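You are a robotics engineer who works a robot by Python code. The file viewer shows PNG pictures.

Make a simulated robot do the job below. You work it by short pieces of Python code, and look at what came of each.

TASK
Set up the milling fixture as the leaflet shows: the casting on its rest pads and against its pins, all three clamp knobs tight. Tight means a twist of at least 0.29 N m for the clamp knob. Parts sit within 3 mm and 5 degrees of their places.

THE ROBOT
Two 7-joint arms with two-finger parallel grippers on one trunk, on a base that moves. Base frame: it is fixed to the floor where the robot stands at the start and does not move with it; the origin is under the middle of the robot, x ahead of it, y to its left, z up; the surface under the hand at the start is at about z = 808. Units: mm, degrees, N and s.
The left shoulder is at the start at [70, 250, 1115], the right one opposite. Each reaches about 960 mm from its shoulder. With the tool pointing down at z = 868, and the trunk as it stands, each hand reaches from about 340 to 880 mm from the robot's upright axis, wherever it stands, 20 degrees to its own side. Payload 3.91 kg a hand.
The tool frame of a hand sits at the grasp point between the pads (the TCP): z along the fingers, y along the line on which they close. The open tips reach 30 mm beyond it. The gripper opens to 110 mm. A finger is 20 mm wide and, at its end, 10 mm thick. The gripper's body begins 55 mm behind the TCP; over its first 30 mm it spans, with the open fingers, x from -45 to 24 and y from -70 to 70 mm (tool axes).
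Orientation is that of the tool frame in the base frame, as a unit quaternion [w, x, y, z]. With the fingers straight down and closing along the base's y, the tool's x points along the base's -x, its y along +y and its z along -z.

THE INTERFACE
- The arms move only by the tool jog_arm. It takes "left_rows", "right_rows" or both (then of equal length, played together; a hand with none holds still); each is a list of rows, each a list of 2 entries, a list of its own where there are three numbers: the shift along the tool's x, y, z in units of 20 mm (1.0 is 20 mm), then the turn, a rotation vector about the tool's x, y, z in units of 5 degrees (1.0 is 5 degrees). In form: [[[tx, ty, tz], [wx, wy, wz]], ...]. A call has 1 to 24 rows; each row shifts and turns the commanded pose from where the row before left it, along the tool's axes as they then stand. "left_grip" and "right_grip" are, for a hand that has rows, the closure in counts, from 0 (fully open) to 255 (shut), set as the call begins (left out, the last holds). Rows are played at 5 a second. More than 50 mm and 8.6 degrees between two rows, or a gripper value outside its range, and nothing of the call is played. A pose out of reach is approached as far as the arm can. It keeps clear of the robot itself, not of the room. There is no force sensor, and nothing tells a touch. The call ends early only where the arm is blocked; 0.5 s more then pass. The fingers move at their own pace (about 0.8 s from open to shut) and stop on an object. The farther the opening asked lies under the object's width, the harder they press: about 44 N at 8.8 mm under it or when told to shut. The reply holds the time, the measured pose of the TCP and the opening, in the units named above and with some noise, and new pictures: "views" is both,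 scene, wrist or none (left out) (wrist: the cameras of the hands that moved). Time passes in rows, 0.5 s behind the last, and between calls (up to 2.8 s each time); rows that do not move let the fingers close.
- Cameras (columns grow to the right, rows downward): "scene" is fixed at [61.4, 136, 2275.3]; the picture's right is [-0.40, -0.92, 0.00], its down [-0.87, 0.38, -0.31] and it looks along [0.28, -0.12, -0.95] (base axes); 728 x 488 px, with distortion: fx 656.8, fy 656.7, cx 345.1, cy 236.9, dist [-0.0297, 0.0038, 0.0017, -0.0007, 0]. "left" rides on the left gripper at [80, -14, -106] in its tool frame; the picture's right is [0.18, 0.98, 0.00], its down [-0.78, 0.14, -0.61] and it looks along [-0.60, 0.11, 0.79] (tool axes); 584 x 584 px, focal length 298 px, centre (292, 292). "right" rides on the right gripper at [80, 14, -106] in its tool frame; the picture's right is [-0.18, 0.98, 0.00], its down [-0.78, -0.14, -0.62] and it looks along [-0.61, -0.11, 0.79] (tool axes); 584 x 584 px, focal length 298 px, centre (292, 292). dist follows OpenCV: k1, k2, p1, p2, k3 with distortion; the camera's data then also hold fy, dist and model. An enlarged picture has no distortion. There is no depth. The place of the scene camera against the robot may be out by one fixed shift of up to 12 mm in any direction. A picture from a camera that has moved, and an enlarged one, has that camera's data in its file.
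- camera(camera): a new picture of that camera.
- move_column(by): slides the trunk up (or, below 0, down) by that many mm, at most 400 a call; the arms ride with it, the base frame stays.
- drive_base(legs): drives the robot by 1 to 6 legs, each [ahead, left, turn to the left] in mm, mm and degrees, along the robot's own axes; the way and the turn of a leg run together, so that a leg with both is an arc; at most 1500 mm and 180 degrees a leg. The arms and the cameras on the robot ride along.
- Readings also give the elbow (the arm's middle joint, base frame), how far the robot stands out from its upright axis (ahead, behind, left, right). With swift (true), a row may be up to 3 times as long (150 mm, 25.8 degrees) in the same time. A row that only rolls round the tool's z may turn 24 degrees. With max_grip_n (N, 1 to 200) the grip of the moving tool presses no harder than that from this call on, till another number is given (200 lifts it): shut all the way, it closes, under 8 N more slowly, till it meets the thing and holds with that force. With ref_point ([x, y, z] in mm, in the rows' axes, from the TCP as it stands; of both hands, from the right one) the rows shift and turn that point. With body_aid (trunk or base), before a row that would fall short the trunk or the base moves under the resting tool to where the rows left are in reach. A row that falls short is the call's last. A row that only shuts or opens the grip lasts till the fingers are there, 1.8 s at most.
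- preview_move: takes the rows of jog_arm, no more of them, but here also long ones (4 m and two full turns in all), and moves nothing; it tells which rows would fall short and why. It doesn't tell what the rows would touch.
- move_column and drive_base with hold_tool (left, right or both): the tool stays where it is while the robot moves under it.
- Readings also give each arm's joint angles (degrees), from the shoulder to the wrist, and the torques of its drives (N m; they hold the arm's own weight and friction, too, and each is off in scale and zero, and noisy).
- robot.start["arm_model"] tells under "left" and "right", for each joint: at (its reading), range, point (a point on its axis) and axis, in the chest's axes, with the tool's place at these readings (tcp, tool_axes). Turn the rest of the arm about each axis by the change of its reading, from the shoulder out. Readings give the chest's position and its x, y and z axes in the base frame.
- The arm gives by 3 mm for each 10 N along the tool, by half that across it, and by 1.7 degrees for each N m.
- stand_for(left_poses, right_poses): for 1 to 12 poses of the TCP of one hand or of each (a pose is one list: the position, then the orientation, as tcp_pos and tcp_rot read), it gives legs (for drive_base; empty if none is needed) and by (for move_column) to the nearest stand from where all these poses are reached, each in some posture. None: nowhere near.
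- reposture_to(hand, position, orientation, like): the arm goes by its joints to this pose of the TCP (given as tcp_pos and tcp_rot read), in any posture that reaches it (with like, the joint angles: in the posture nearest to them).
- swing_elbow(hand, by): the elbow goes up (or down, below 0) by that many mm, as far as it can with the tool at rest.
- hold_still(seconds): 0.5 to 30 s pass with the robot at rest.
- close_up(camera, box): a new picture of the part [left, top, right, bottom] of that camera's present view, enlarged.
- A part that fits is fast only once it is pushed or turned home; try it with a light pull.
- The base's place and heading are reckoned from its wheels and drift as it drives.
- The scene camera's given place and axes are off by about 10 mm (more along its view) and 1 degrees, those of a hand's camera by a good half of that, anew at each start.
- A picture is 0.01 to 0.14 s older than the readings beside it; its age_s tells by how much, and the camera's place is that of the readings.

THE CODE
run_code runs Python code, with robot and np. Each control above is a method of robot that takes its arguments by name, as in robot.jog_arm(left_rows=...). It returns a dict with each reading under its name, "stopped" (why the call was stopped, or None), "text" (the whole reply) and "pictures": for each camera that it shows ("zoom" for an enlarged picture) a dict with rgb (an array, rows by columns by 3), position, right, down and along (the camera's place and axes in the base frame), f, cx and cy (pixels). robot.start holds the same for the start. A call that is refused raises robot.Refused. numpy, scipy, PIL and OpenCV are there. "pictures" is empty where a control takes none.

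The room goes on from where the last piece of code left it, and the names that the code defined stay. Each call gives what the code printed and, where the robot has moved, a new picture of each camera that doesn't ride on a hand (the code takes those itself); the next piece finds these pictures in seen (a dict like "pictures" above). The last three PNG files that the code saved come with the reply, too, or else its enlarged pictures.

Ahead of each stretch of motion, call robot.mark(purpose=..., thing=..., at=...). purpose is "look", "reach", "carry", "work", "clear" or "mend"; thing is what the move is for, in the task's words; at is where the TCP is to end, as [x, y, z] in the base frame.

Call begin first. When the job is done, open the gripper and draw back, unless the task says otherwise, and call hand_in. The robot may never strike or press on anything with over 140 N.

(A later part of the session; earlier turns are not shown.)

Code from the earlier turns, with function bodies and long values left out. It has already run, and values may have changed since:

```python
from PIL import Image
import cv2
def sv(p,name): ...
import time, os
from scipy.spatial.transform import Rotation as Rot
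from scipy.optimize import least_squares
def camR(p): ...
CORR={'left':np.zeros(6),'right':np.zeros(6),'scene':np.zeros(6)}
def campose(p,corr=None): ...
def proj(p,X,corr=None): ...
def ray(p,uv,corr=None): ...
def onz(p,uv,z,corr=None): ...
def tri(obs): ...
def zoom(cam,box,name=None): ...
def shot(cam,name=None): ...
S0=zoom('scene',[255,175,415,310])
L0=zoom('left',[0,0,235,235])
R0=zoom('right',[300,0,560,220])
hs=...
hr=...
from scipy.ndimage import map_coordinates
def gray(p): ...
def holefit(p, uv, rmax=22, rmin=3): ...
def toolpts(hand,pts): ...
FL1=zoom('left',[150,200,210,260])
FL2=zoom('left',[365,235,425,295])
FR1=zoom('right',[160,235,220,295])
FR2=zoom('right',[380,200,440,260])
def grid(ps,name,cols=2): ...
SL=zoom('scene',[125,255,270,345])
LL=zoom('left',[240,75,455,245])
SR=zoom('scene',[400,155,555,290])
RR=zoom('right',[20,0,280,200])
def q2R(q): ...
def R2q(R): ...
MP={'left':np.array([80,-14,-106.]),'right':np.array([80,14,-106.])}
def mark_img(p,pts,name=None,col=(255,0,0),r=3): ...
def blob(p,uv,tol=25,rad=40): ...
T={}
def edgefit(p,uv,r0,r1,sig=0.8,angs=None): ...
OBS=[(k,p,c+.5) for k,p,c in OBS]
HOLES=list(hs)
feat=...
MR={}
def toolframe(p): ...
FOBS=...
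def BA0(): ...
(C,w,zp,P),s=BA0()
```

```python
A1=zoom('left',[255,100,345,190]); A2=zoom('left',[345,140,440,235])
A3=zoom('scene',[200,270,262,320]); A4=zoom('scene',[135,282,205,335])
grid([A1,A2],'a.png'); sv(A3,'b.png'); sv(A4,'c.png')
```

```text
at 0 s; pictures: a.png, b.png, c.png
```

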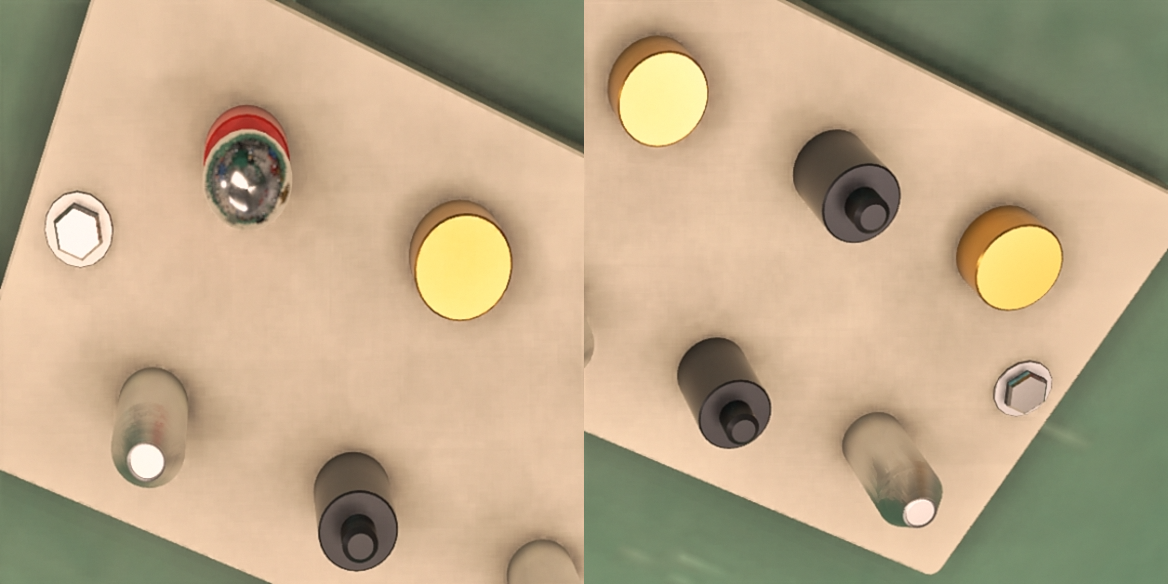

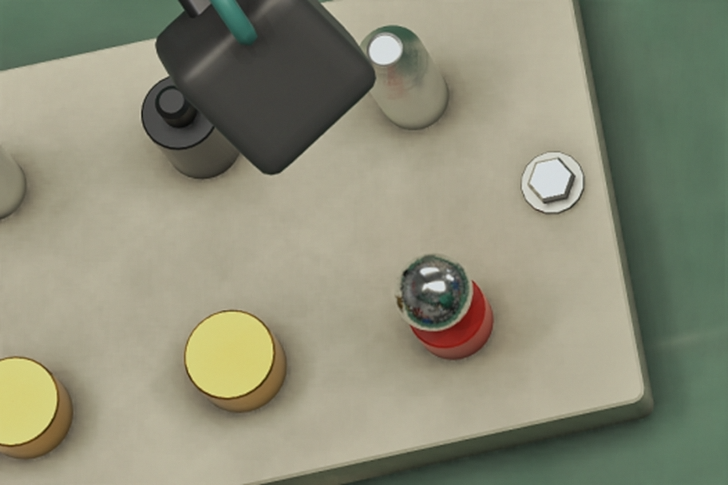

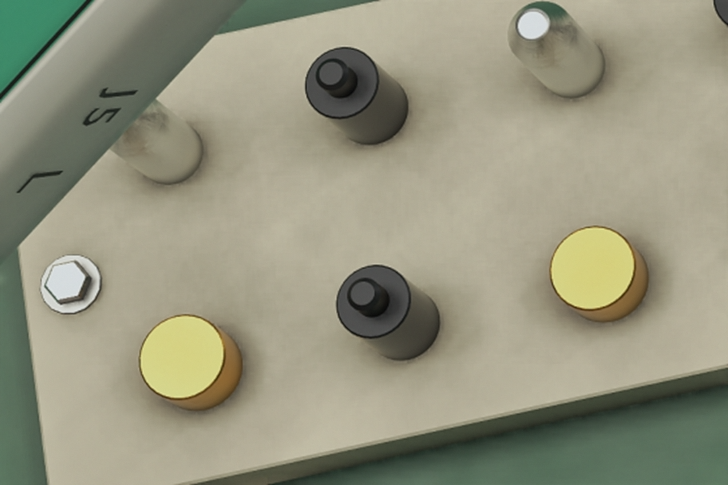

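```python
OBS=[o for o in OBS if not (o[0]=='pad3' and o[1] is LL)]
feat={'pad1':[(A1,(463,266),43,58),(A3,(229,353),38,50)],'pad2':[(A2,(79,98),38,54),(A4,(593,267),36,47)],'pad3':[(A2,(434,267),34,52),(A4,(182,356),36,47)],
'pin1':[(A1,(146,461),12,20),(A3,(385,48),12,19)],'pin2':[(A4,(533,24),10,18)],
'hs3':[(A2,(278,203),32,46),(A4,(373,301),31,41)],'hs2':[(A2,(151,413),29,41),(A4,(342,83),31,41)],
'bLr':[(A1,(79,229),29,42),(A3,(552,182),27,36)],'bLl':[(A2,(439,388),22,35),(A4,(71,284),26,35)]}
for k,l in feat.items():
    for p,uv,a,b in l:
        c,ax,sd,pts=edgefit(p,uv,a,b); print(k,p['cam'],c,ax,sd); OBS.append((k,p,c))
OBS+=[('ht3',A2,np.array([289.5,217.5])),('ht3',A4,np.array([362.5,293.5])),('ht1',A1,np.array([361.5,546.])),('ht1',A3,np.array([170.5,101.5])),('ballc',A1,np.array([247.5,178.])),('ballc',A3,np.array([434.5,292.5]))]
(C,w,zp,P),s=BA0(); print(C,w,zp); CORR.update(C)
for k in P: print(k,P[k])
def circ(c,r,n=48):
    a=np.linspace(0,2*np.pi,n,endpoint=False); return np.array(c,float)+r*np.stack([np.cos(a),np.sin(a),0*a],1)
def circfit(p,pts,z):
    X=onz(p,pts,z)[:,:2]; A=np.c_[2*X,np.ones(len(X))]; s=np.linalg.lstsq(A,(X**2).sum(1),rcond=None)[0]; return s[:2],2*np.sqrt(s[2]+s[:2]@s[:2])
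for k,l in feat.items():
    for p,uv,a,b in l: print(k,circfit(p,edgefit(p,uv,a,b)[3],P[k][2]))
print(circfit(R0,holefit(R0,hr['padR'],22)[3]+.5,zp))
```

```text
pad1 left [463.5  267.53] [ 92.87 104.39] 0.12
pad1 scene [229.56 354.67] [83.6  88.99] 0.09
pad2 left [79.33 99.17] [83.02 96.12] 0.11
pad2 scene [592.64 268.3 ] [78.62 84.58] 0.09
pad3 left [435.2  267.81] [72.27 93.27] 0.1
pad3 scene [182.05 357.14] [78.34 85.9 ] 0.09
pin1 left [146.18 460.88] [33.04 36.41] 0.16
pin1 scene [385.8   49.45] [29.15 34.35] 0.14
pin2 scene [533.77  24.21] [28.02 32.86] 0.13
hs3 left [278.14 204.41] [68.26 85.79] 0.12
hs3 scene [372.67 300.74] [68.55 76.82] 0.12
hs2 left [151.54 415.32] [61.96 76.28] 0.13
hs2 scene [341.06  82.11] [67.19 75.82] 0.15
bLr left [ 78.77 229.6 ] [65.25 73.44] 0.16
bLr scene [552.6  182.49] [58.78 61.6 ] 0.15
bLl left [438.37 388.67] [45.54 60.45] 0.37
bLl scene [ 70.57 284.04] [55.22 60.67] 0.13
cost 6.933068142726659 216
{'left': array([-0.97,  1.1 , -3.42,  0.06,  0.15, -0.  ]), 'right': array([-1.78,  1.51, -6.96, -0.75,  0.02,  0.22]), 'scene': array([-3.93,  3.38,  0.74, -0.28,  0.63,  1.19])} 9.633597259426661 822.0965090801488
bLl [514.13 436.3  817.27]
bLr [458.94 185.7  818.97]
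ball [ 511.6  -154.21  822.1 ]
ballc [437.61 218.84 851.43]
farL [557.79  57.32 822.09]
heelF [582.12 -58.77 822.09]
heelL [391.98  29.   822.1 ]
heelR [372.71 -59.18 822.1 ]
hs2 [524.24 354.09 847.08]
hs3 [470.36 365.78 847.39]
ht1 [503.93 256.8  853.07]
ht3 [470.41 365.91 856.82]
k1 [ 490.3  -305.53  834.71]
k2 [ 467.85 -400.2   834.73]
k3 [ 442.53 -473.92  835.54]
nearM [382.35 -15.08 822.1 ]
pad1 [448.85 267.93 832.83]
pad2 [459.57 316.83 832.83]
pad3 [480.97 414.68 832.83]
padF [514.52 -44.   822.1 ]
padL [460.53  13.99 822.1 ]
padR [441.25 -74.18 822.1 ]
pin1 [491.96 207.06 861.85]
pin2 [513.55 304.86 861.28]
pinL [544.34  -4.33 822.1 ]
pinR [525.09 -92.49 822.1 ]
sideL [499.03  40.03 822.09]
sideR [ 465.4  -113.96  822.1 ]
w1 [ 447.9  -276.26  811.37]
w2 [ 409.3  -369.69  821.48]
w3 [ 390.96 -423.67  811.76]
pad1 (array([449.  , 267.92]), np.float64(20.03428411991724))
pad1 (array([448.86, 267.98]), np.float64(19.94845291138818))
pad2 (array([459.7 , 316.86]), np.float64(20.027335376324576))
pad2 (array([459.61, 316.83]), np.float64(19.94957529821574))
pad3 (array([481.11, 414.71]), np.float64(19.982351682953272))
pad3 (array([480.99, 414.68]), np.float64(19.922632519470678))
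pin1 (array([491.97, 207.1 ]), np.float64(7.180617245359129))
pin1 (array([492.02, 207.07]), np.float64(7.35509695709079))
pin2 (array([513.62, 304.86]), np.float64(7.457845883645762))
hs3 (array([470.45, 365.81]), np.float64(17.38390359937375))
hs3 (array([470.41, 365.8 ]), np.float64(17.44604706598387))
hs2 (array([524.33, 354.13]), np.float64(17.365519886925945))
hs2 (array([524.31, 354.1 ]), np.float64(17.454066194195818))
bLr (array([459.03, 185.69]), np.float64(14.267096305843452))
bLr (array([458.93, 185.72]), np.float64(14.234585661726486))
bLl (array([514.15, 436.34]), np.float64(13.996382202000841))
bLl (array([514.13, 436.29]), np.float64(14.288631491180796))
(array([441.3 , -74.23]), np.float64(12.225334246962106))
at 0 s; pictures: none, as the robot has not moved
```

```python
for k,l in {'studL':[(S0,(316.5,321.5)),(L0,(303.5,211.5)),(R0,(420,149))],'studR':[(S0,(459,291)),(L0,(77,110)),(R0,(235.5,141.5))],'studF':[(S0,(341,106.5)),(L0,(199,452)),(R0,(249,423.5))]}.items():
    P[k],e=tri(l); print(k,P[k],e)
U=P['heelR']-P['heelL']+P['ball']-P['farL']; U[2]=0; U/=np.linalg.norm(U); V=np.array([-U[1],U[0],0]); print(U,V,np.degrees(np.arctan2(V[1],V[0])))
for k in P: d=P[k]-P['nearM']; print(k,np.array([d@U,d@V,P[k][2]]))
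def draw(p,curves,name=None,col=(255,0,255)):
    im=np.ascontiguousarray(np.asarray(p['rgb']).astype(np.uint8)).copy()
    for c in curves:
        u=proj(p,c)
        if np.abs(u).max()<20000: cv2.polylines(im,[np.round((u-.5)*16).astype(np.int32)],True,col,1,cv2.LINE_AA,4)
    if name: Image.fromarray(im).save(name)
    return im
def at(k,z): return np.r_[P[k][:2],z]
zt=817
cs=[circ(at('pad1',zt),10.5),circ(at('pin1',zt),8),circ(at('pin1',zt+36),8),circ(at('ht1',zt),9),circ(at('hs3',zt),9),circ(at('ht3',856),4),circ(at('ballc',zt),9),circ(at('ballc',zt+16),9),circ(at('pad3',zt),10.5)]
grid([draw(A1,cs),draw(A2,cs)],'a.png'); draw(A3,cs,'b.png')
draw(R0,[circ(at(k,z),5) for k in('studL','studR','studF') for z in (zp,P[k][2])]+[circ(P[k],5.2) for k in HOLES],'c.png')
```

```text
studL [426.31  21.31 880.75] [0.88, 0.62, 0.34]
studR [406.96 -66.34 880.84] [0.76, 0.63, 0.2]
studF [547.96 -51.15 880.29] [0.28, 0.14, 0.15]
[-0.21 -0.98  0.  ] [ 0.98 -0.21  0.  ] -12.320376302686517
bLl [-469.11   32.42  817.27]
bLr [-212.5    31.98  818.97]
ball [108.34 155.96 822.1 ]
ballc [-240.33    4.07  851.43]
farL [-108.17  155.95  822.09]
heelF [  0.05 204.48 822.09]
heelL [-45.12   0.   822.1 ]
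heelR [ 45.13  -0.01 822.1 ]
hs2 [-390.95   59.85  847.08]
hs3 [-390.87    4.71  847.39]
ht1 [-291.57   60.76  853.07]
ht3 [-391.01    4.73  856.82]
k1 [260.72 167.44 834.71]
k2 [358.   165.71 834.73]
k3 [435.43 156.7  835.54]
nearM [  0.    0.  822.1]
pad1 [-290.68    4.57  832.83]
pad2 [-340.75    4.61  832.83]
pad3 [-440.91    4.64  832.83]
padF [  0.05 135.3  822.1 ]
padL [-45.08  70.17 822.1 ]
padR [ 45.17  70.15 822.1 ]
pin1 [-240.41   59.68  861.85]
pin2 [-340.57   59.91  861.28]
pinL [-45.07 155.96 822.1 ]
pinR [ 45.17 155.96 822.1 ]
sideL [-78.74 102.23 822.09]
sideR [ 78.87 102.23 822.1 ]
w1 [241.17 119.76 811.37]
w2 [340.69 101.99 821.48]
w3 [397.33  95.59 811.76]
studL [-44.94  35.18 880.75]
studR [ 44.82  34.98 880.84]
studF [ -0.1  169.49 880.29]
at 0 s; pictures: a.png, b.png, c.png
```

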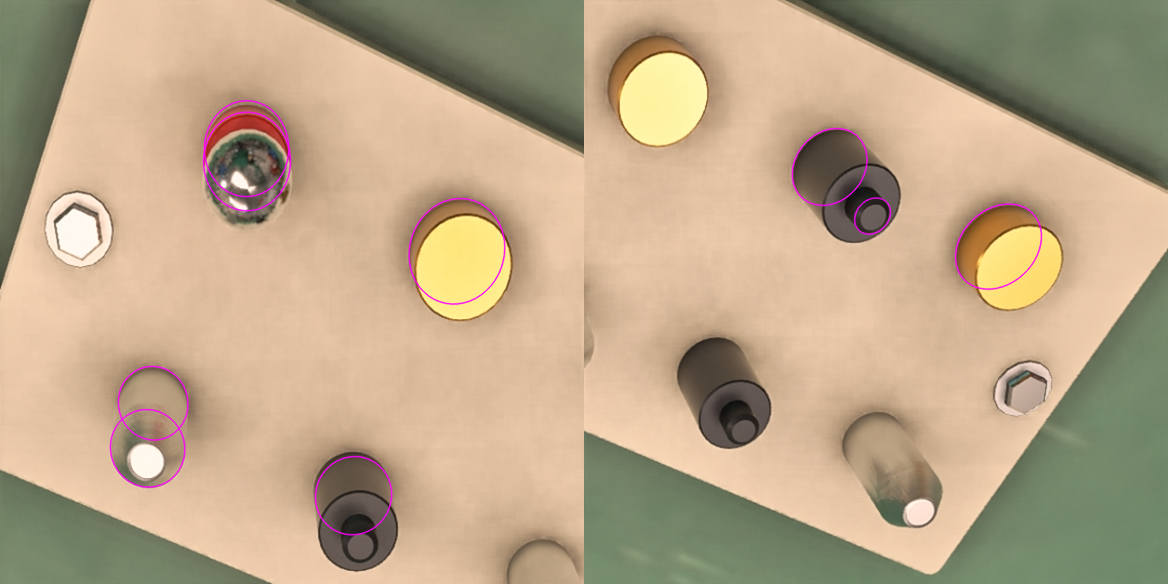

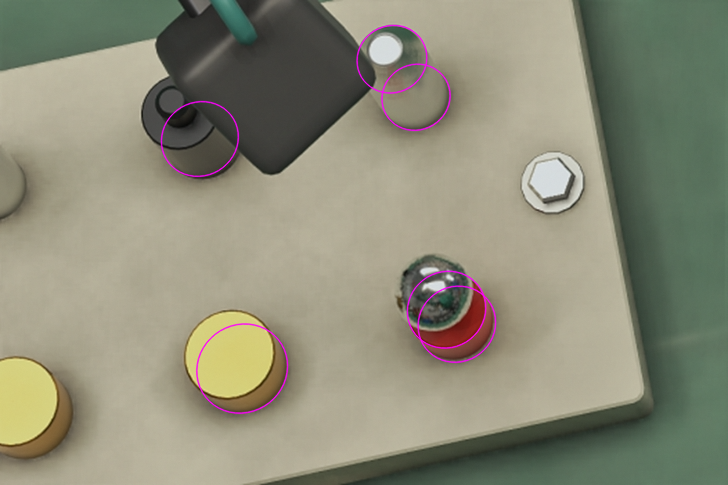

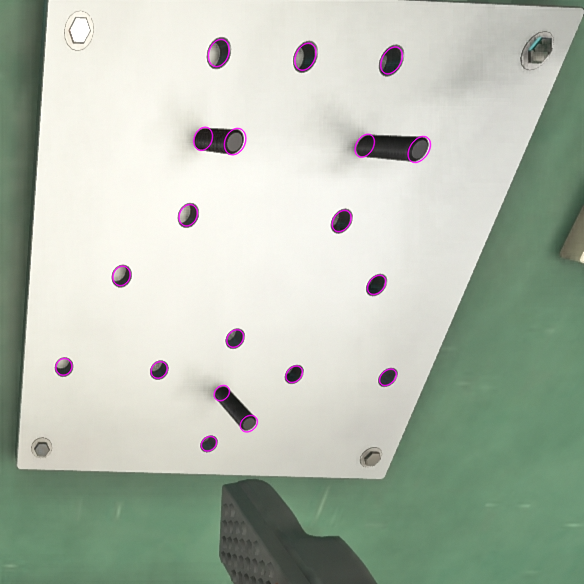

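```python
RC=zoom('right',[170,235,290,335])
for nm,uv,z in (('boss',(250,346),845),('small',(289,416),828),('c1',(148,160),818),('c2',(383,190),818),('c3',(360,447),818),('c4',(152,423),818)): print(nm,onz(RC,uv,z))
from scipy.spatial.transform import Slerp
RD=np.diag([-1.,1,-1])
def Ry(yaw): return Rot.from_euler('z',yaw,degrees=True).as_matrix()@RD
def yawof(R): return float(np.degrees(np.arctan2(-R[0,1],R[1,1])))
YP=float(np.degrees(np.arctan2(V[1],V[0])))
CMD={h:(np.array(robot.start[h+'_tcp_pos'],float),q2R(robot.start[h+'_tcp_rot'])) for h in('left','right')}
def dense(start,wps,blend=25):
    Ps=[start[0]]+[np.array(w[0],float) for w in wps]; Rs=[start[1]]
    for w in wps: Rs.append(Rs[-1] if len(w)<2 or w[1] is None else (Ry(w[1]) if np.isscalar(w[1]) else w[1]))
    sl=Slerp(np.arange(len(Rs)),Rot.from_matrix(np.array(Rs)))
    L=[np.linalg.norm(Ps[i+1]-Ps[i]) for i in range(len(wps))]
    bl=[0]+[min((wps[i][2] if len(wps[i])>2 else blend),L[i]*(1 if i==0 else .5),L[i+1]*(1 if i==len(wps)-2 else .5)) for i in range(len(wps)-1)]+[0]
    pos=[];par=[]
    for i in range(len(wps)):
        l=max(L[i],1e-9); a=bl[i]/l; b=1-bl[i+1]/l
        for t in np.linspace(a,b,60): pos.append(Ps[i]+(Ps[i+1]-Ps[i])*t); par.append(i+t)
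        if i<len(wps)-1 and bl[i+1]>0:
            a2=bl[i+1]/max(L[i+1],1e-9); A=Ps[i]+(Ps[i+1]-Ps[i])*b; B=Ps[i+1]+(Ps[i+2]-Ps[i+1])*a2
            for t in np.linspace(0,1,30)[1:-1]:
                pos.append((1-t)**2*A+2*t*(1-t)*Ps[i+1]+t*t*B); par.append((1-t)**2*(i+b)+2*t*(1-t)*(i+1)+t*t*(i+1+a2))
    par=np.clip(par,0,len(wps)); return np.array(pos),np.array(par),sl
def plan(hand,wps,v=42,acc=11,wv=7.8,n=None,blend=25,start=None):
    st=start or CMD[hand]; pos,par,sl=dense(st,wps,blend); Rr=sl(par)
    ds=np.maximum(np.linalg.norm(np.diff(pos,axis=0),axis=1),np.degrees((Rr[:-1].inv()*Rr[1:]).magnitude())*v/wv)+1e-9
    s=np.r_[0,np.cumsum(ds)]
    N=n or 1
    while True:
        k=np.arange(N); prof=np.minimum(np.minimum((k+.7)*acc,(N-k-.5)*acc*0.8),v)
        if prof.sum()>=s[-1] or n: break
        N+=1
    si=np.cumsum(prof)/prof.sum()*s[-1]
    pp=np.stack([np.interp(si,s,pos[:,j]) for j in range(3)],1); RRs=sl(np.clip(np.interp(si,s,par),0,len(wps))).as_matrix()
    return [(pp[i],RRs[i]) for i in range(N)]
def torows(start,poses):
    p,R=start; rows=[]
    for q,Q in poses:
        rows.append([[float(x) for x in R.T@(q-p)/20],[float(x) for x in np.degrees(Rot.from_matrix(R.T@Q).as_rotvec())/5]]); p,R=q,Q
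    return rows
LOG=[]; LAST={}
def play(left=None,right=None,views='none',quiet=False,**kw):
    a={}; hs_={h:ps for h,ps in(('left',left),('right',right)) if ps}
    N=max(len(ps) for ps in hs_.values()); assert N<=24,N
    for h,ps in hs_.items():
        ps=list(ps)+[ps[-1]]*(N-len(ps)); a[h+'_rows']=torows(CMD[h],ps)
    r=robot.jog_arm(**a,**kw)
    for h,ps in hs_.items(): CMD[h]=(ps[-1][0].copy(),ps[-1][1].copy())
    LOG.append((r,dict(CMD))); LAST.clear(); LAST.update(r)
    if r['stopped']: print('STOPPED',r['stopped'],r['text'])
    if not quiet:
        for h in hs_: print(f"t={r['t']} {h} n={N} cmd",CMD[h][0],round(yawof(CMD[h][1]),1),'read',np.array(r[h+'_tcp_pos']),'open',r[h+'_opening'],'J',r[h+'_joint angles'],'T',r[h+'_joint torques'])
    return r
def cnt(mm): return int(round(np.clip(255*(1-mm/110),0,255)))
pl=plan('left',[([449,268,905],YP)]); pr=plan('right',[([640,-370,1010],30)])
print(len(pl),len(pr)); print(robot.preview_move(left_rows=torows(CMD['left'],pl))['text']); print(robot.preview_move(right_rows=torows(CMD['right'],pr))['text'])
```

```text
boss [ 708.52 -383.15  845.  ]
small [ 761.27 -387.18  828.  ]
c1 [ 634.71 -403.25  818.  ]
c2 [ 664.12 -319.67  818.  ]
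c3 [ 793.22 -366.52  818.  ]
c4 [ 762.6  -451.53  818.  ]
11 12
every row is in reach
right hand would fall short: row 11 (row 11: joint 7 at its end (1 is at the shoulder); short by 11.0 mm and 1.0 degrees; another posture of the arm reaches the last pose; with body_aid the robot looks for a place from which the rows are in reach)
at 0 s; pictures: scene, 047_zoom.png
```

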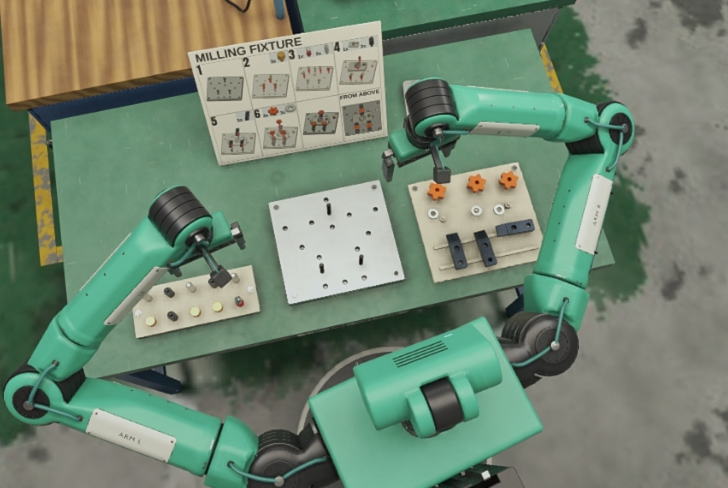

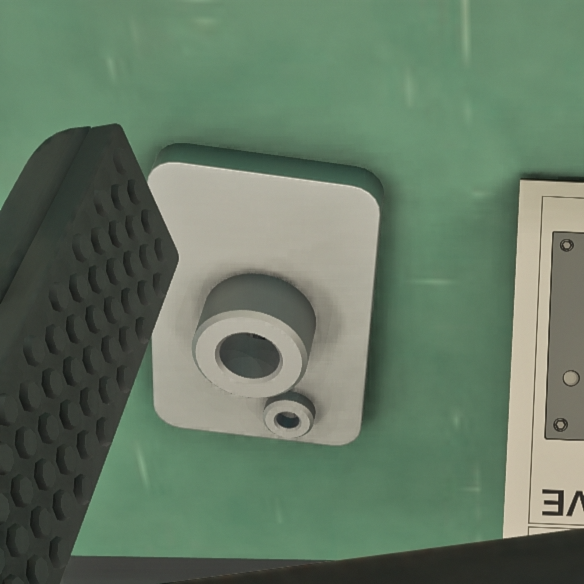

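```python
SLf=zoom('scene',[185,15,395,170])
bl=onz(SLf,(145,472),803); br=onz(SLf,(667,380),803); print(bl,br,np.linalg.norm(bl-br))
for z in (900,950,1000,1050):
    a=onz(SLf,(47,118),z); b=onz(SLf,(646,19),z); print(z,a,b,np.linalg.norm(a-b))
pr=plan('right',[([690,-385,1010],-20)]); print(robot.preview_move(right_rows=torows(CMD['right'],pr))['text'])
```

```text
[779.24 137.96 803.  ] [ 678.88 -269.1   803.  ] 419.2481755348901
900 [1042.83   96.87  900.  ] [ 929.01 -365.84  900.  ] 476.5042235162531
950 [1007.06   98.47  950.  ] [ 897.38 -347.4   950.  ] 459.15851813575483
1000 [ 971.29  100.07 1000.  ] [ 865.76 -328.95 1000.  ] 441.81281275525674
1050 [ 935.52  101.67 1050.  ] [ 834.14 -310.51 1050.  ] 424.4671073747585
every row is in reach
at 0 s; pictures: scene, 051_zoom.png
```

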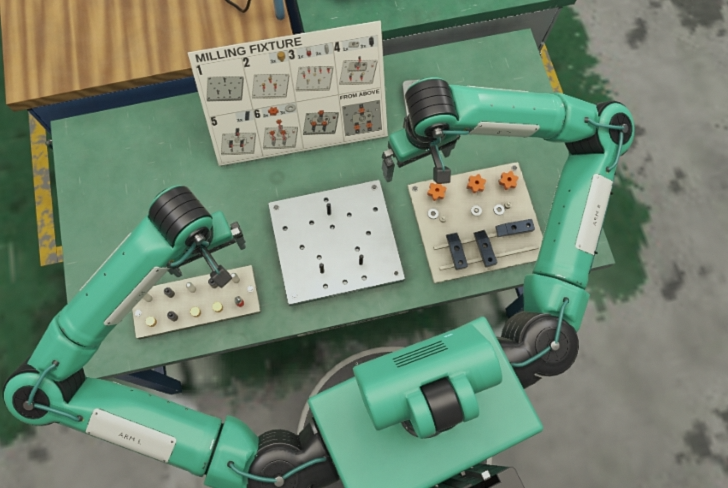

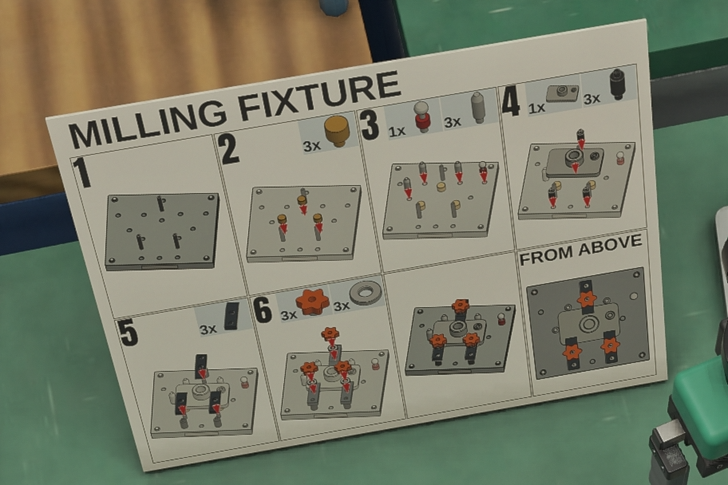

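```python
robot.mark(purpose='reach',thing='rest pad (right hand: casting)',at=[449,268,905])
N=13
pl=plan('left',[([449,268,905],YP)],n=N); pr=plan('right',[([690,-388,1000],-20)],n=N)
r=play(left=pl,right=pr,left_grip=cnt(38),right_grip=cnt(75))
print(r['text'])
L1=shot('left','a.png'); R1=shot('right','b.png')
for p in (L1,R1): o,R=toolframe(p); print(o,yawof(R),R[:,2]*57.3)
```

```text
t=3.8 left n=13 cmd [449. 268. 905.] -12.3 read [449.5 267.5 906.7] open 37.6 J [89.3, 62.7, -92.0, 127.9, -92.0, 87.9, -127.1] T [17.76, 0.86, 9.64, -0.87, 0.19, 0.15, -0.03]
t=3.8 right n=13 cmd [ 690. -388. 1000.] -20.0 read [ 689.2 -388.5 1003.9] open 75.0 J [99.3, 48.3, -92.7, 74.8, -85.2, 95.6, -133.5] T [32.29, -1.05, 12.56, -0.47, 0.04, 0.18, -0.11]
t: 3.8
left_tcp_pos: [449.5, 267.5, 906.7]
left_tcp_rot: [0.001, 0.108, 0.994, -0.002]
left_opening: 37.6
left_joint angles: [89.3, 62.7, -92.0, 127.9, -92.0, 87.9, -127.1]
left_joint torques: [17.76, 0.86, 9.64, -0.87, 0.19, 0.15, -0.03]
left_elbow: [269.6, 595.9, 1109.3]
right_tcp_pos: [689.2, -388.5, 1003.9]
right_tcp_rot: [0.0, 0.173, 0.985, 0.001]
right_opening: 75.0
right_joint angles: [99.3, 48.3, -92.7, 74.8, -85.2, 95.6, -133.5]
right_joint torques: [32.29, -1.05, 12.56, -0.47, 0.04, 0.18, -0.11]
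right_elbow: [344.7, -532.5, 1156.1]
left joints allow a turn about the tool's z of: [40.0, -300.0]
right joints allow a turn about the tool's z of: [300.0, -30.0]
trunk travel left (down, up): [-550.0, 390.0]
robot x, y, heading: [1.9, 0.8, -0.2]
stands out: [742.0, 290.0, 666.0, 607.0]
chest position: [4.4, -0.4, 1112.1]
chest axes: [[1.0, 0.0, -0.0037], [0.0, 1.0, 0.0001], [0.0037, -0.0001, 1.0]]
[448.99 267.55 906.17] -12.413567169794021 [ -0.03  -0.17 -57.3 ]
[ 689.16 -387.94 1005.35] -19.86116485089723 [ -0.17   0.06 -57.3 ]
at 4 s; pictures: scene, a.png, b.png
```

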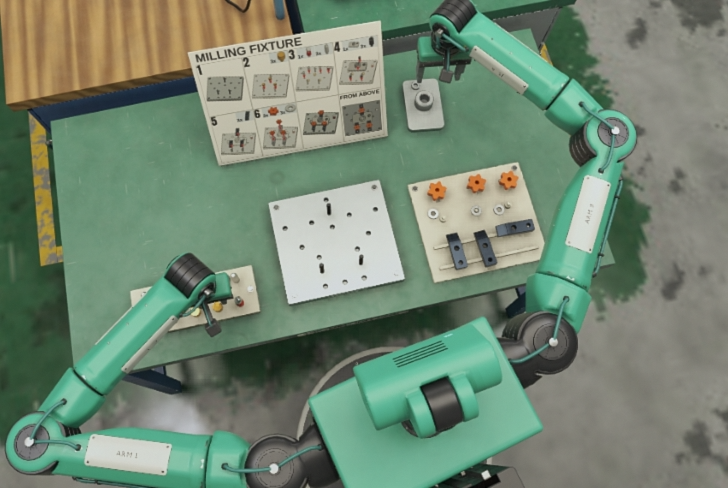

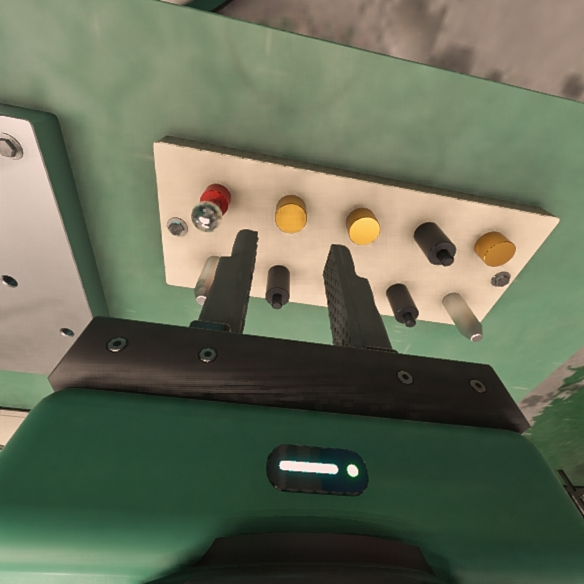

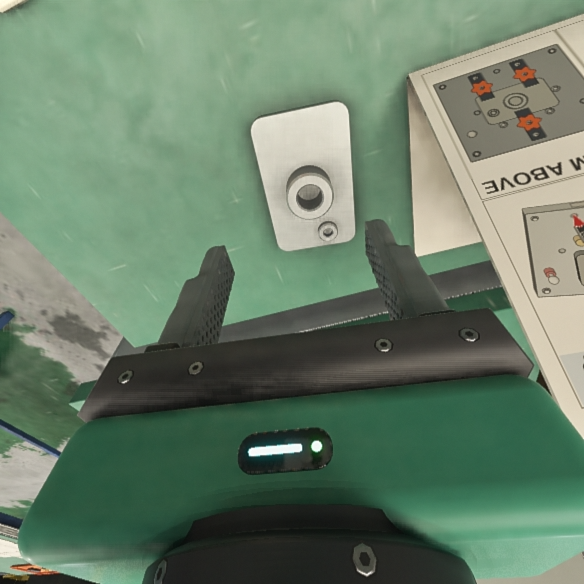

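```python
def zoomat(cam,X,half_mm,base=None,name=None):
    b=base or shot(cam); X=np.array(X,float)
    u=proj(b,X); o,R=campose(b); d=((X-o)@R)[2]; h=max(half_mm*b['f']/d, 40 if cam!='scene' else 36)
    W,H=(584,584) if cam!='scene' else (728,488)
    hx=h*(1.5 if cam=='scene' else 1)
    l=np.clip(u[0]-hx,0,W-2*hx); t=np.clip(u[1]-h,0,H-2*h)
    return zoom(cam,[max(l,0),max(t,0),min(l+2*hx,W),min(t+2*h,H)],name)
def gradmag(p,sig=1.0):
    im=cv2.GaussianBlur(np.asarray(p['rgb']).astype(np.float32),(0,0),sig); return im
def circmeas(p,c,r,search=2.5,band=0.5,angs=None,pol=0,fixr=False):
    # fit a level circle of about radius r near c; returns centre (3), radius, sd, share of inliers
    im=gradmag(p); c=np.array(c,float)
    a=np.radians(angs) if angs is not None else np.linspace(0,2*np.pi,72,endpoint=False); D=np.stack([np.cos(a),np.sin(a),0*a],1)
    def samp(X):
        u=proj(p,X)-.5; return np.stack([map_coordinates(im[...,j],[u[...,1],u[...,0]],order=1,mode='nearest') for j in range(3)],-1)
    def E(d): return np.linalg.norm(d,axis=-1) if pol==0 else np.clip(pol*d.sum(-1)/1.73,0,None)
    if search>0:
        g=np.arange(-search,search+.01,0.2); sh=np.stack(np.meshgrid(g,g,[0]),-1).reshape(-1,3)
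        X=c+sh[:,None,:]; sc=np.sqrt(E(samp(X+D*(r+.25))-samp(X+D*(r-.25)))).mean(1); c=c+sh[sc.argmax()]
    rr=r
    for it in range(2):
        rs=np.arange(-band,band+.001,0.025)+rr; X=c+D[:,None,:]*rs[None,:,None]
        g=E(samp(X+D[:,None,:]*.08)-samp(X-D[:,None,:]*.08)); k=g.argmax(1); st=g.max(1)
        ok=(k>0)&(k<len(rs)-1)&(st>0.25*np.median(st)); pts=X[np.arange(len(a)),k][ok][:,:2]
        if len(pts)<8: return c,rr,9,0
        f=lambda x:np.linalg.norm(pts-x[:2],axis=1)-(r if fixr else x[2])
        s=least_squares(f,[c[0],c[1],rr],loss='cauchy',f_scale=0.05); c[:2]=s.x[:2]; rr=r if fixr else s.x[2]; res=f(s.x)
    inl=np.abs(res)<0.12
    return c,float(rr),float(res[inl].std()) if inl.any() else 9,float(inl.sum()/len(a))
# name: radius, polarity (outside minus inside brightness)
RAD={k:(6.1,1) for k in HOLES}; RAD.update({k:(10.0,-1) for k in('pad1','pad2','pad3')}); RAD.update({k:(3.65,-1) for k in('pin1','pin2','pin3')})
RAD.update({k:(8.7,0) for k in('hs1','hs2','hs3')}); RAD.update({'bLr':(7.1,0),'bLl':(7.1,0)})
def pf(u,v,z): return np.r_[(P['nearM']+u*U+v*V)[:2],z]
def uv_(X): d=np.array(X,float)-P['nearM']; return np.array([d@U,d@V,X[2]])
P['hs1']=pf(-290.6,59.8,847.2); P['pin3']=pf(-440.8,59.9,861.5)
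ims=[]
for k in ['pad1','pad2','pad3','hs3','hs2','hs1','pin3','bLr','sideL','farL']:
    z=zoomat('left',P[k],16,L1); c,r_,sd,fr=circmeas(z,P[k],RAD[k][0],pol=RAD[k][1]); print(k,c-P[k],round(r_,2),round(sd,3),round(fr,2))
    ims.append(cv2.resize(draw(z,[circ(c,r_)]),(292,292),interpolation=cv2.INTER_AREA))
grid(ims,'a.png',5)
zoom('scene',[395,70,460,135],'b.png'); zoom('right',[225,90,385,260],'c.png')
```

```text
pad1 [-0.04 -1.19  0.  ] 10.01 0.023 1.0
pad2 [-0.06 -1.06  0.  ] 10.01 0.022 0.86
pad3 [-0.05 -0.87  0.  ] 10.01 0.034 0.57
hs3 [-0.31 -1.11  0.  ] 8.58 0.044 0.46
hs2 [-0.63 -1.36  0.  ] 8.96 0.038 0.68
hs1 [ 0.01 -1.1   0.  ] 8.65 0.044 0.46
pin3 [-0.11 -1.    0.  ] 3.92 0.045 0.4
bLr [-0.26 -1.08  0.  ] 7.25 0.059 0.82
sideL [ 0.07 -1.55  0.  ] 6.28 0.032 0.78
farL [ 0.18 -1.48  0.  ] 6.28 0.038 0.72
at 4 s; pictures: a.png, b.png, c.png
```

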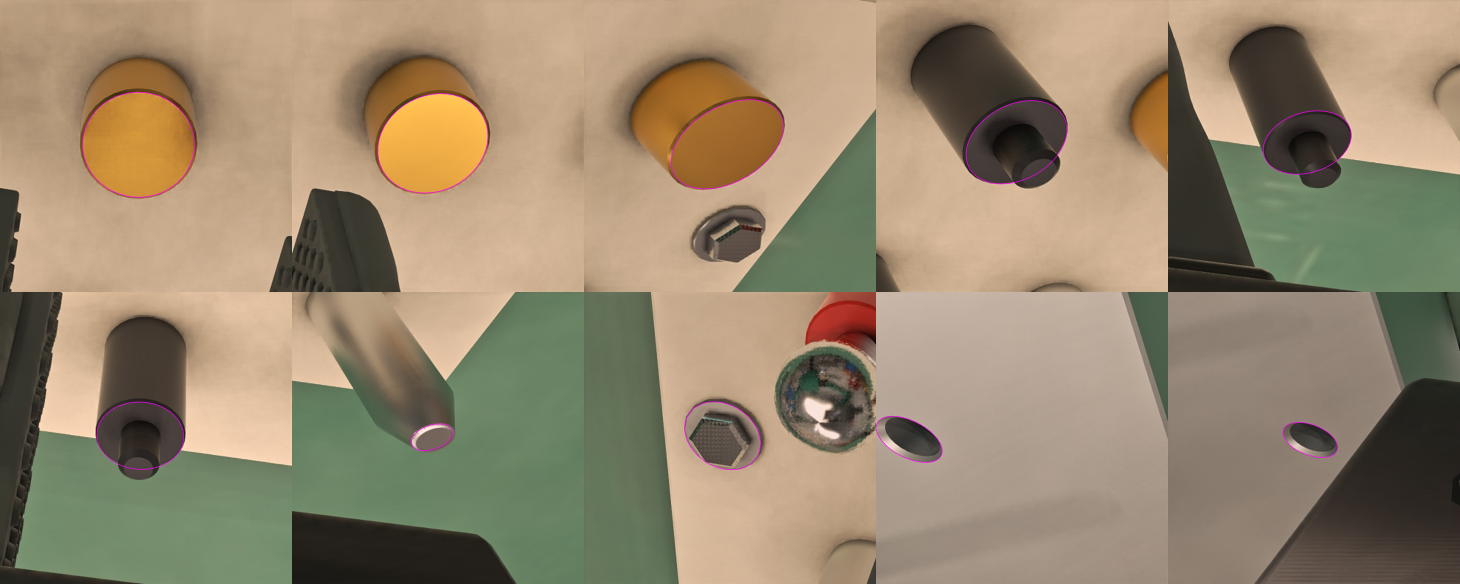

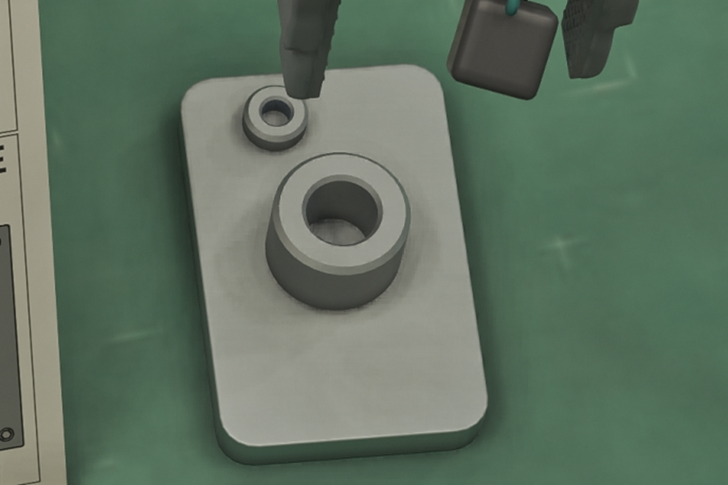

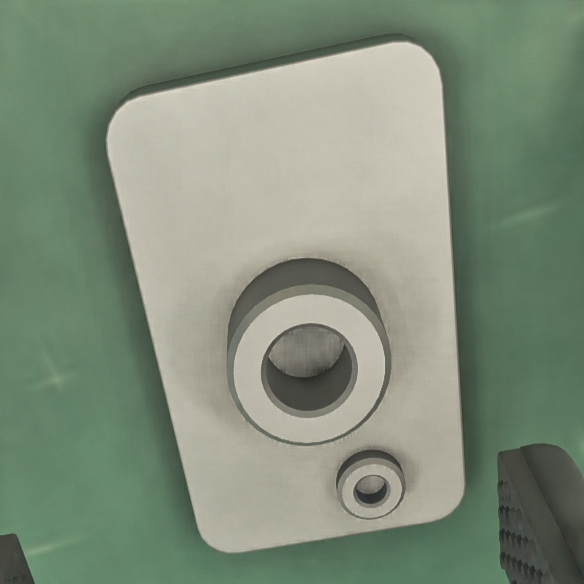

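```python
STN={}
def skey(p): return (p['cam'],)+tuple(np.round(p['position'],1))
def campose(p,corr=None,st=None):
    if '_R' not in p: p['_R']=camR(p); p['_k']=skey(p); p['_t']=toolframe(p)[0] if p['cam']!='scene' else None
    c=CORR[p['cam']] if corr is None else corr
    R=p['_R']; o=np.array(p['position'],float)+R@c[:3]; R=R@cv2.Rodrigues(np.radians(c[3:]))[0]
    s=STN.get(p['_k']) if st is None else st
    if s is not None and p['cam']!='scene':
        dR=cv2.Rodrigues(np.radians(s[3:]))[0]; o=p['_t']+dR@(o-p['_t'])+s[:3]; R=dR@R
    return o,R
def proj(p,X,corr=None,st=None):
    o,R=campose(p,corr,st); q=(np.asarray(X,float)-o)@R
    return np.stack([p['f']*q[...,0]/q[...,2]+p['cx'],p['f']*q[...,1]/q[...,2]+p['cy']],-1)
def truetool(p,st=None):
    o,R=toolframe(p); s=STN.get(skey(p),np.zeros(6)) if st is None else st
    return o+s[:3],cv2.Rodrigues(np.radians(s[3:]))[0]@R
OB=[(k,p,c,0.25 if k in HOLES else 0.6) for k,p,c in OBS]
def addobs(k,p,c,sd_mm=0.06):
    o,R=campose(p); d=((c-o)@R)[2]; OB.append((k,p,proj(p,c),max(sd_mm*p['f']/d,0.25)))
for k in ['pad1','pad2','pad3','hs3','hs2','hs1','pin3','bLr','sideL','farL']:
    z=zoomat('left',P[k],16,L1); c,r_,sd,fr=circmeas(z,P[k],RAD[k][0],pol=RAD[k][1]); addobs(k,z,c,0.06 if fr>.55 and k not in('hs2','bLr') else 0.2)
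for k,l in {'studL':[(S0,(316.5,321.5)),(L0,(303.5,211.5)),(R0,(420,149))],'studR':[(S0,(459,291)),(L0,(77,110)),(R0,(235.5,141.5))],'studF':[(S0,(341,106.5)),(L0,(199,452)),(R0,(249,423.5))]}.items():
    for p,c in l: OB.append((k,p,np.array(c,float),1.0))
# casting
SC=zoom('scene',[395,70,460,135]); RC1=zoom('right',[225,90,385,260])
P['boss'],e=tri([(SC,(341.5,210)),(RC1,(310,369)),(RC,(250,355))]); print(P['boss'],e)
P['sboss'],e=tri([(SC,(276,111)),(RC1,(370.5,491)),(RC,(288.5,419))]); print(P['sboss'],e)
for k,r0 in (('boss',21),('sboss',8)):
    for p in (SC,RC1,RC):
        c,r_,sd,fr=circmeas(p,P[k],r0,search=3,band=1.2,pol=-1); print(k,c,r_,sd,fr)
        if fr>.5: addobs(k,p,c,0.12)
# now visible from the scene camera: far row of the left tray stays hidden; plate bolts etc. not needed
def BA(verbose=True):
    names=sorted({o[0] for o in OB}); sts=sorted({skey(o[1]) for o in OB if o[1]['cam']!='scene'})
    groups={}
    for k,p,c,sd in OB: groups.setdefault(id(p),[p,[],[],[]]); g=groups[id(p)]; g[1].append(names.index(k)); g[2].append(c); g[3].append(sd)
    groups=[(g[0],np.array(g[1]),np.array(g[2]),np.array(g[3])[:,None],sts.index(skey(g[0])) if g[0]['cam']!='scene' else None) for g in groups.values()]
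    P0=np.array([P[k] for k in names]); n0=20+6*len(sts); ix=lambda k:names.index(k)
    TF={id(p):toolframe(p) for p,s,c in FOBS}
    def f(x):
        C={'left':x[0:6],'right':x[6:12],'scene':x[12:18]}; w,zp=x[18:20]; S=x[20:n0].reshape(-1,6); X=x[n0:].reshape(-1,3); r=[]
        for p,i,c,sd,si in groups: r.append(((proj(p,X[i],C[p['cam']],None if si is None else S[si])-c)/sd).ravel())
        for p,s,c in FOBS:
            o,R=TF[id(p)]; r.append((proj(p,o+R@[s[0]*w,s[1]*55,30],C[p['cam']],np.zeros(6))-c)/4)
        r.append((X[[ix(k) for k in HOLES],2]-zp)/.03)
        for g in (('pad1','pad2','pad3'),('pin1','pin2','pin3'),('hs1','hs2','hs3'),('studL','studR','studF')): z=X[[ix(k) for k in g],2]; r.append((z[1:]-z[0])/.1)
        for h in('left','right'): r+=[C[h][:3]/4,C[h][3:]/0.5]
        r+=[C['scene'][:3]/12,C['scene'][3:],[(w-9.7)/.3],(S[:,:3]/1.0).ravel(),(S[:,3:]/.1).ravel(),((X-P0)/20).ravel()]
        return np.concatenate(r)
    x0=np.r_[CORR['left'],CORR['right'],CORR['scene'],9.65,P['nearM'][2],np.concatenate([STN.get(s,np.zeros(6)) for s in sts]),P0.ravel()]
    s=least_squares(f,x0,loss='soft_l1',f_scale=2,x_scale='jac',max_nfev=30); x=s.x
    CORR.update({'left':x[0:6],'right':x[6:12],'scene':x[12:18]})
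    for i,k in enumerate(sts): STN[k]=x[20+6*i:26+6*i]
    for i,k in enumerate(names): P[k]=x[n0+3*i:n0+3*i+3]
    global U,V,YP,ZP
    U=P['heelR']-P['heelL']+P['ball']-P['farL']; U[2]=0; U/=np.linalg.norm(U); V=np.array([-U[1],U[0],0]); YP=float(np.degrees(np.arctan2(V[1],V[0]))); ZP=x[19]
    if verbose:
        print('cost',s.cost,len(s.fun),CORR,x[18:20],YP)
        for k in sts: print(k[0],np.array(k[1:]),STN[k])
    return s
t0=time.time(); s=BA(); print(time.time()-t0)
for k in P: print(k,P[k],uv_(P[k]))
print(truetool(L1))
```

```text
[ 716.8  -386.65  841.12] [1.33, 0.75, 0.72]
[ 769.7  -391.48  820.39] [1.03, 0.73, 0.31]
boss [ 717.81 -387.72  841.12] 21.009793861739766 0.047579810668939265 0.8194444444444444
boss [ 717.   -386.58  841.12] 20.948096134618183 0.05087644001749438 0.9861111111111112
boss [ 717.47 -387.32  841.12] 20.932832733152843 0.06498914682749533 0.4861111111111111
sboss [ 770.46 -392.29  820.39] 9.480165072839839 0.057199354982466685 0.75
sboss [ 769.43 -390.7   820.39] 9.530916782686742 0.05400896944076327 0.8472222222222222
sboss [ 767.12 -390.06  820.39] 8.477317369737229 0.025295854528449086 0.125
cost 12.64738632638214 406 {'left': array([-1.05,  1.08, -3.32,  0.06,  0.17, -0.02]), 'right': array([-1.97,  1.62, -7.1 , -0.72,  0.08,  0.22]), 'scene': array([-3.54,  3.97,  3.64, -0.26,  0.62,  1.17])} [  9.63 823.05] -12.289307994489286
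left [ 367.9  271.4 1012.2] [-0.13  0.52  0.31  0.03 -0.01 -0.02]
left [ 371.7  205.1 1283.1] [-0.26 -0.43 -0.13 -0.    0.01 -0.  ]
right [ 379.7 -183.9 1278.8] [ 0.13  0.29 -0.55  0.   -0.01  0.01]
right [ 619.  -347.7 1111.6] [ 0.31 -0.4   0.31 -0.01 -0.02 -0.  ]
8.543780088424683
bLl [513.35 435.31 818.27] [-467.9    32.33  818.27]
bLr [458.53 185.32 819.49] [-211.97   31.98  819.49]
ball [ 511.15 -153.67  823.05] [108.05 155.55 823.05]
ballc [437.18 218.38 852.17] [-239.73    4.08  852.17]
farL [557.12  57.35 823.05] [-107.92  155.55  823.05]
heelF [581.43 -58.43 823.05] [  0.04 203.95 823.05]
heelL [391.74  29.   823.05] [-45.01  -0.01 823.05]
heelR [372.58 -58.98 823.05] [ 45.02  -0.   823.05]
hs2 [523.61 353.39 847.53] [-390.04   59.79  847.53]
hs3 [469.93 365.17 847.57] [-390.12    4.83  847.57]
ht1 [503.32 256.29 853.83] [-290.84   60.64  853.83]
ht3 [469.79 365.08 857.69] [-390.01    4.72  857.69]
k1 [ 490.   -304.59  835.59] [260.01 167.   835.59]
k2 [ 467.87 -399.37  834.72] [357.33 165.56 834.72]
k3 [ 442.62 -472.93  835.59] [434.58 156.54 835.59]
nearM [382.17 -14.99 823.05] [  0.     0.   823.05]
pad1 [448.28 267.3  834.04] [-289.89    4.52  834.04]
pad2 [458.94 316.08 834.03] [-339.82    4.54  834.03]
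pad3 [480.24 413.65 834.04] [-439.69    4.59  834.04]
padF [514.01 -43.75 823.05] [  0.04 134.95 823.05]
padL [460.12  14.06 823.05] [-44.98  69.99 823.05]
padR [440.95 -73.9  823.05] [ 45.05  69.97 823.05]
pin1 [491.5  206.66 862.25] [-239.84   59.65  862.25]
pin2 [512.81 304.19 862.25] [-339.67   59.71  862.25]
pinL [543.73  -4.16 823.05] [-44.96 155.55 823.05]
pinR [524.57 -92.11 823.05] [ 45.04 155.56 823.05]
sideL [498.51  40.07 823.05] [-78.56 101.96 823.05]
sideR [ 465.06 -113.56  823.05] [ 78.67 101.97 823.05]
w1 [ 447.72 -275.44  812.21] [240.53 119.48 812.21]
w2 [ 409.33 -368.79  821.88] [339.92 101.85 821.88]
w3 [ 391.08 -422.68  812.09] [396.46  95.49 812.09]
studL [425.96  21.59 881.32] [-45.06  35.   881.32]
studR [406.61 -66.08 881.32] [ 44.71  34.76 881.32]
studF [547.29 -50.82 881.31] [ -0.14 168.97 881.31]
hs1 [502.62 255.52 847.55] [-289.94   60.11  847.55]
pin3 [534.23 401.97 862.25] [-439.76   59.83  862.25]
boss [ 717.63 -387.01  840.59] [292.09 406.96 840.59]
sboss [ 769.15 -390.77  822.  ] [284.81 458.1  822.  ]
(array([448.85, 268.07, 906.48]), array([[-0.98,  0.22, -0.  ],
       [ 0.22,  0.98, -0.  ],
       [-0.  , -0.  , -1.  ]]))
at 4 s; pictures: 079_zoom.png, 080_zoom.png, 081_zoom.png
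```

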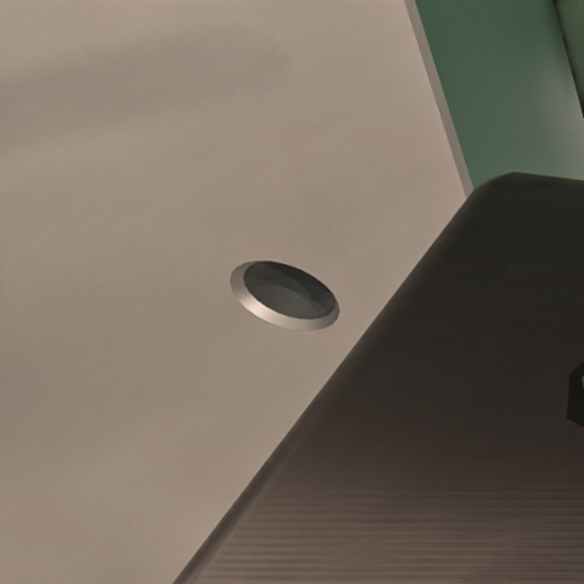

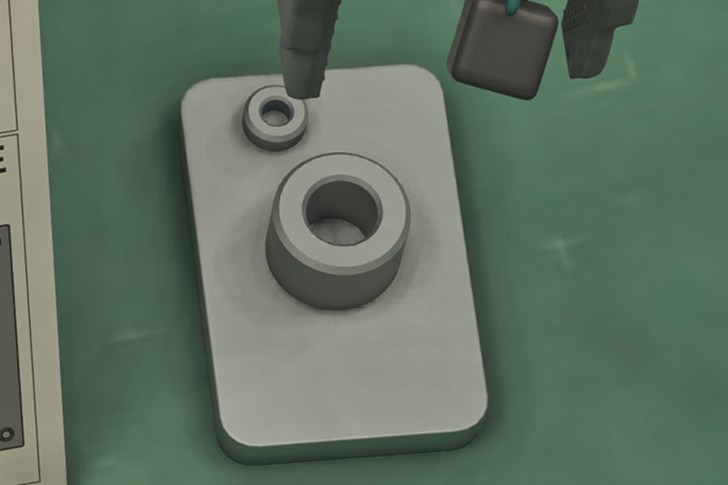

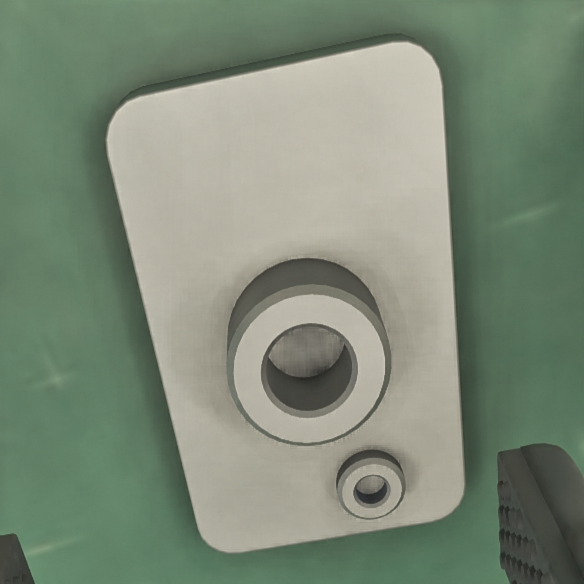

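```python
OFF={'left':truetool(L1)[0]-CMD['left'][0],'right':truetool(R1)[0]-CMD['right'][0]}
GONE=set()
def locate(hand,keys,show=None,verbose=True,keep=False,minfr=0.45):
    b=shot(hand); obs=[]; ims=[]
    for k in keys:
        u=proj(b,P[k])
        if not(6<u[0]<578 and 6<u[1]<400): continue
        z=zoomat(hand,P[k],RAD[k][0]+7,b); c,r_,sd,fr=circmeas(z,P[k],RAD[k][0],pol=RAD[k][1],search=3)
        good=fr>minfr and abs(r_-RAD[k][0])<0.3
        if good: obs.append((k,z,proj(z,c),c))
        if show: ims.append(cv2.resize(draw(z,[circ(c,r_)],col=(255,0,255) if good else (0,255,255)),(240,240),interpolation=cv2.INTER_AREA))
    def f(s):
        r=[(onzs(z,u,P[k][2],s)-P[k])[:2]/0.07 for k,z,u,c in obs]; return np.concatenate(r+[s[:3]/1.0,s[3:]/0.06])
    def onzs(z,u,zz,s):
        o,R=campose(z,None,s); d=R@np.array([(u[0]-z['cx'])/z['f'],(u[1]-z['cy'])/z['f'],1]); return o+d*(zz-o[2])/d[2]
    s=least_squares(f,np.zeros(6),loss='soft_l1',f_scale=1.5); STN[skey(b)]=s.x
    o,R=truetool(b); b['o']=o; b['Rt']=R
    if verbose: print('  loc',hand,[k for k,*_ in obs],'rms',round(float(np.sqrt((s.fun[:-6]**2).mean())*.07),2) if obs else None,'st',s.x,'\n   true',o,'yaw',round(yawof(R),2),'tilt',R[:2,2]*57.3,'true-cmd',o-CMD[hand][0])
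    if keep:
        for k,z,u,c in obs: OB.append((k,z,u,0.07*z['f']/np.linalg.norm(c-z['position'])))
    if show and ims: grid(ims,show,5)
    return b
for k in HOLES: RAD[k]=(6.2,1)
def go(hand,wps,grip=None,v=42,acc=11,blend=25,n=None,quiet=False,force=None,wv=7.8):
    w=[(np.array(x[0],float)-OFF[hand],)+tuple(x[1:]) for x in wps]; ps=plan(hand,w,v=v,acc=acc,blend=blend,n=n,wv=wv); kw={}
    if grip is not None: kw[hand+'_grip']=cnt(grip)
    if force is not None: kw['max_grip_n']=force
    while len(ps)>24:
        r=play(**{hand:ps[:24]},**kw,quiet=quiet); ps=ps[24:]
        if r['stopped']: return r
    return play(**{hand:ps},**kw,quiet=quiet)
def grip(hand,mm,force=None):
    kw={hand+'_grip':cnt(mm)}
    if force is not None: kw['max_grip_n']=force
    return play(**{hand:[CMD[hand]]},**kw)
robot.mark(purpose='reach',thing='rest pad',at=[448,267,853])
go('left',[(at('pad1',853),YP)],v=20,acc=7)
b=locate('left',['pad1','pad2','pad3','hs3','hs1','bLr'],'b.png',keep=True); zoom('left',[200,150,400,350],'a.png')
```

```text
t=5.3 left n=6 cmd [448.43 267.23 851.52] -12.3 read [449.1 268.9 853.1] open 37.6 J [83.6, 62.1, -94.7, 126.8, -98.8, 83.3, -127.1] T [16.42, 1.86, 9.76, 0.17, 0.13, 0.01, 0.02]
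  loc left ['pad2', 'hs3', 'bLr'] rms 0.08 st [ 0.2   0.29 -0.01  0.15 -0.   -0.03] 
   true [449.19 268.29 853.21] yaw -12.35 tilt [-0.14 -0.02] true-cmd [0.76 1.06 1.69]
at 5 s; pictures: scene, b.png, a.png
```

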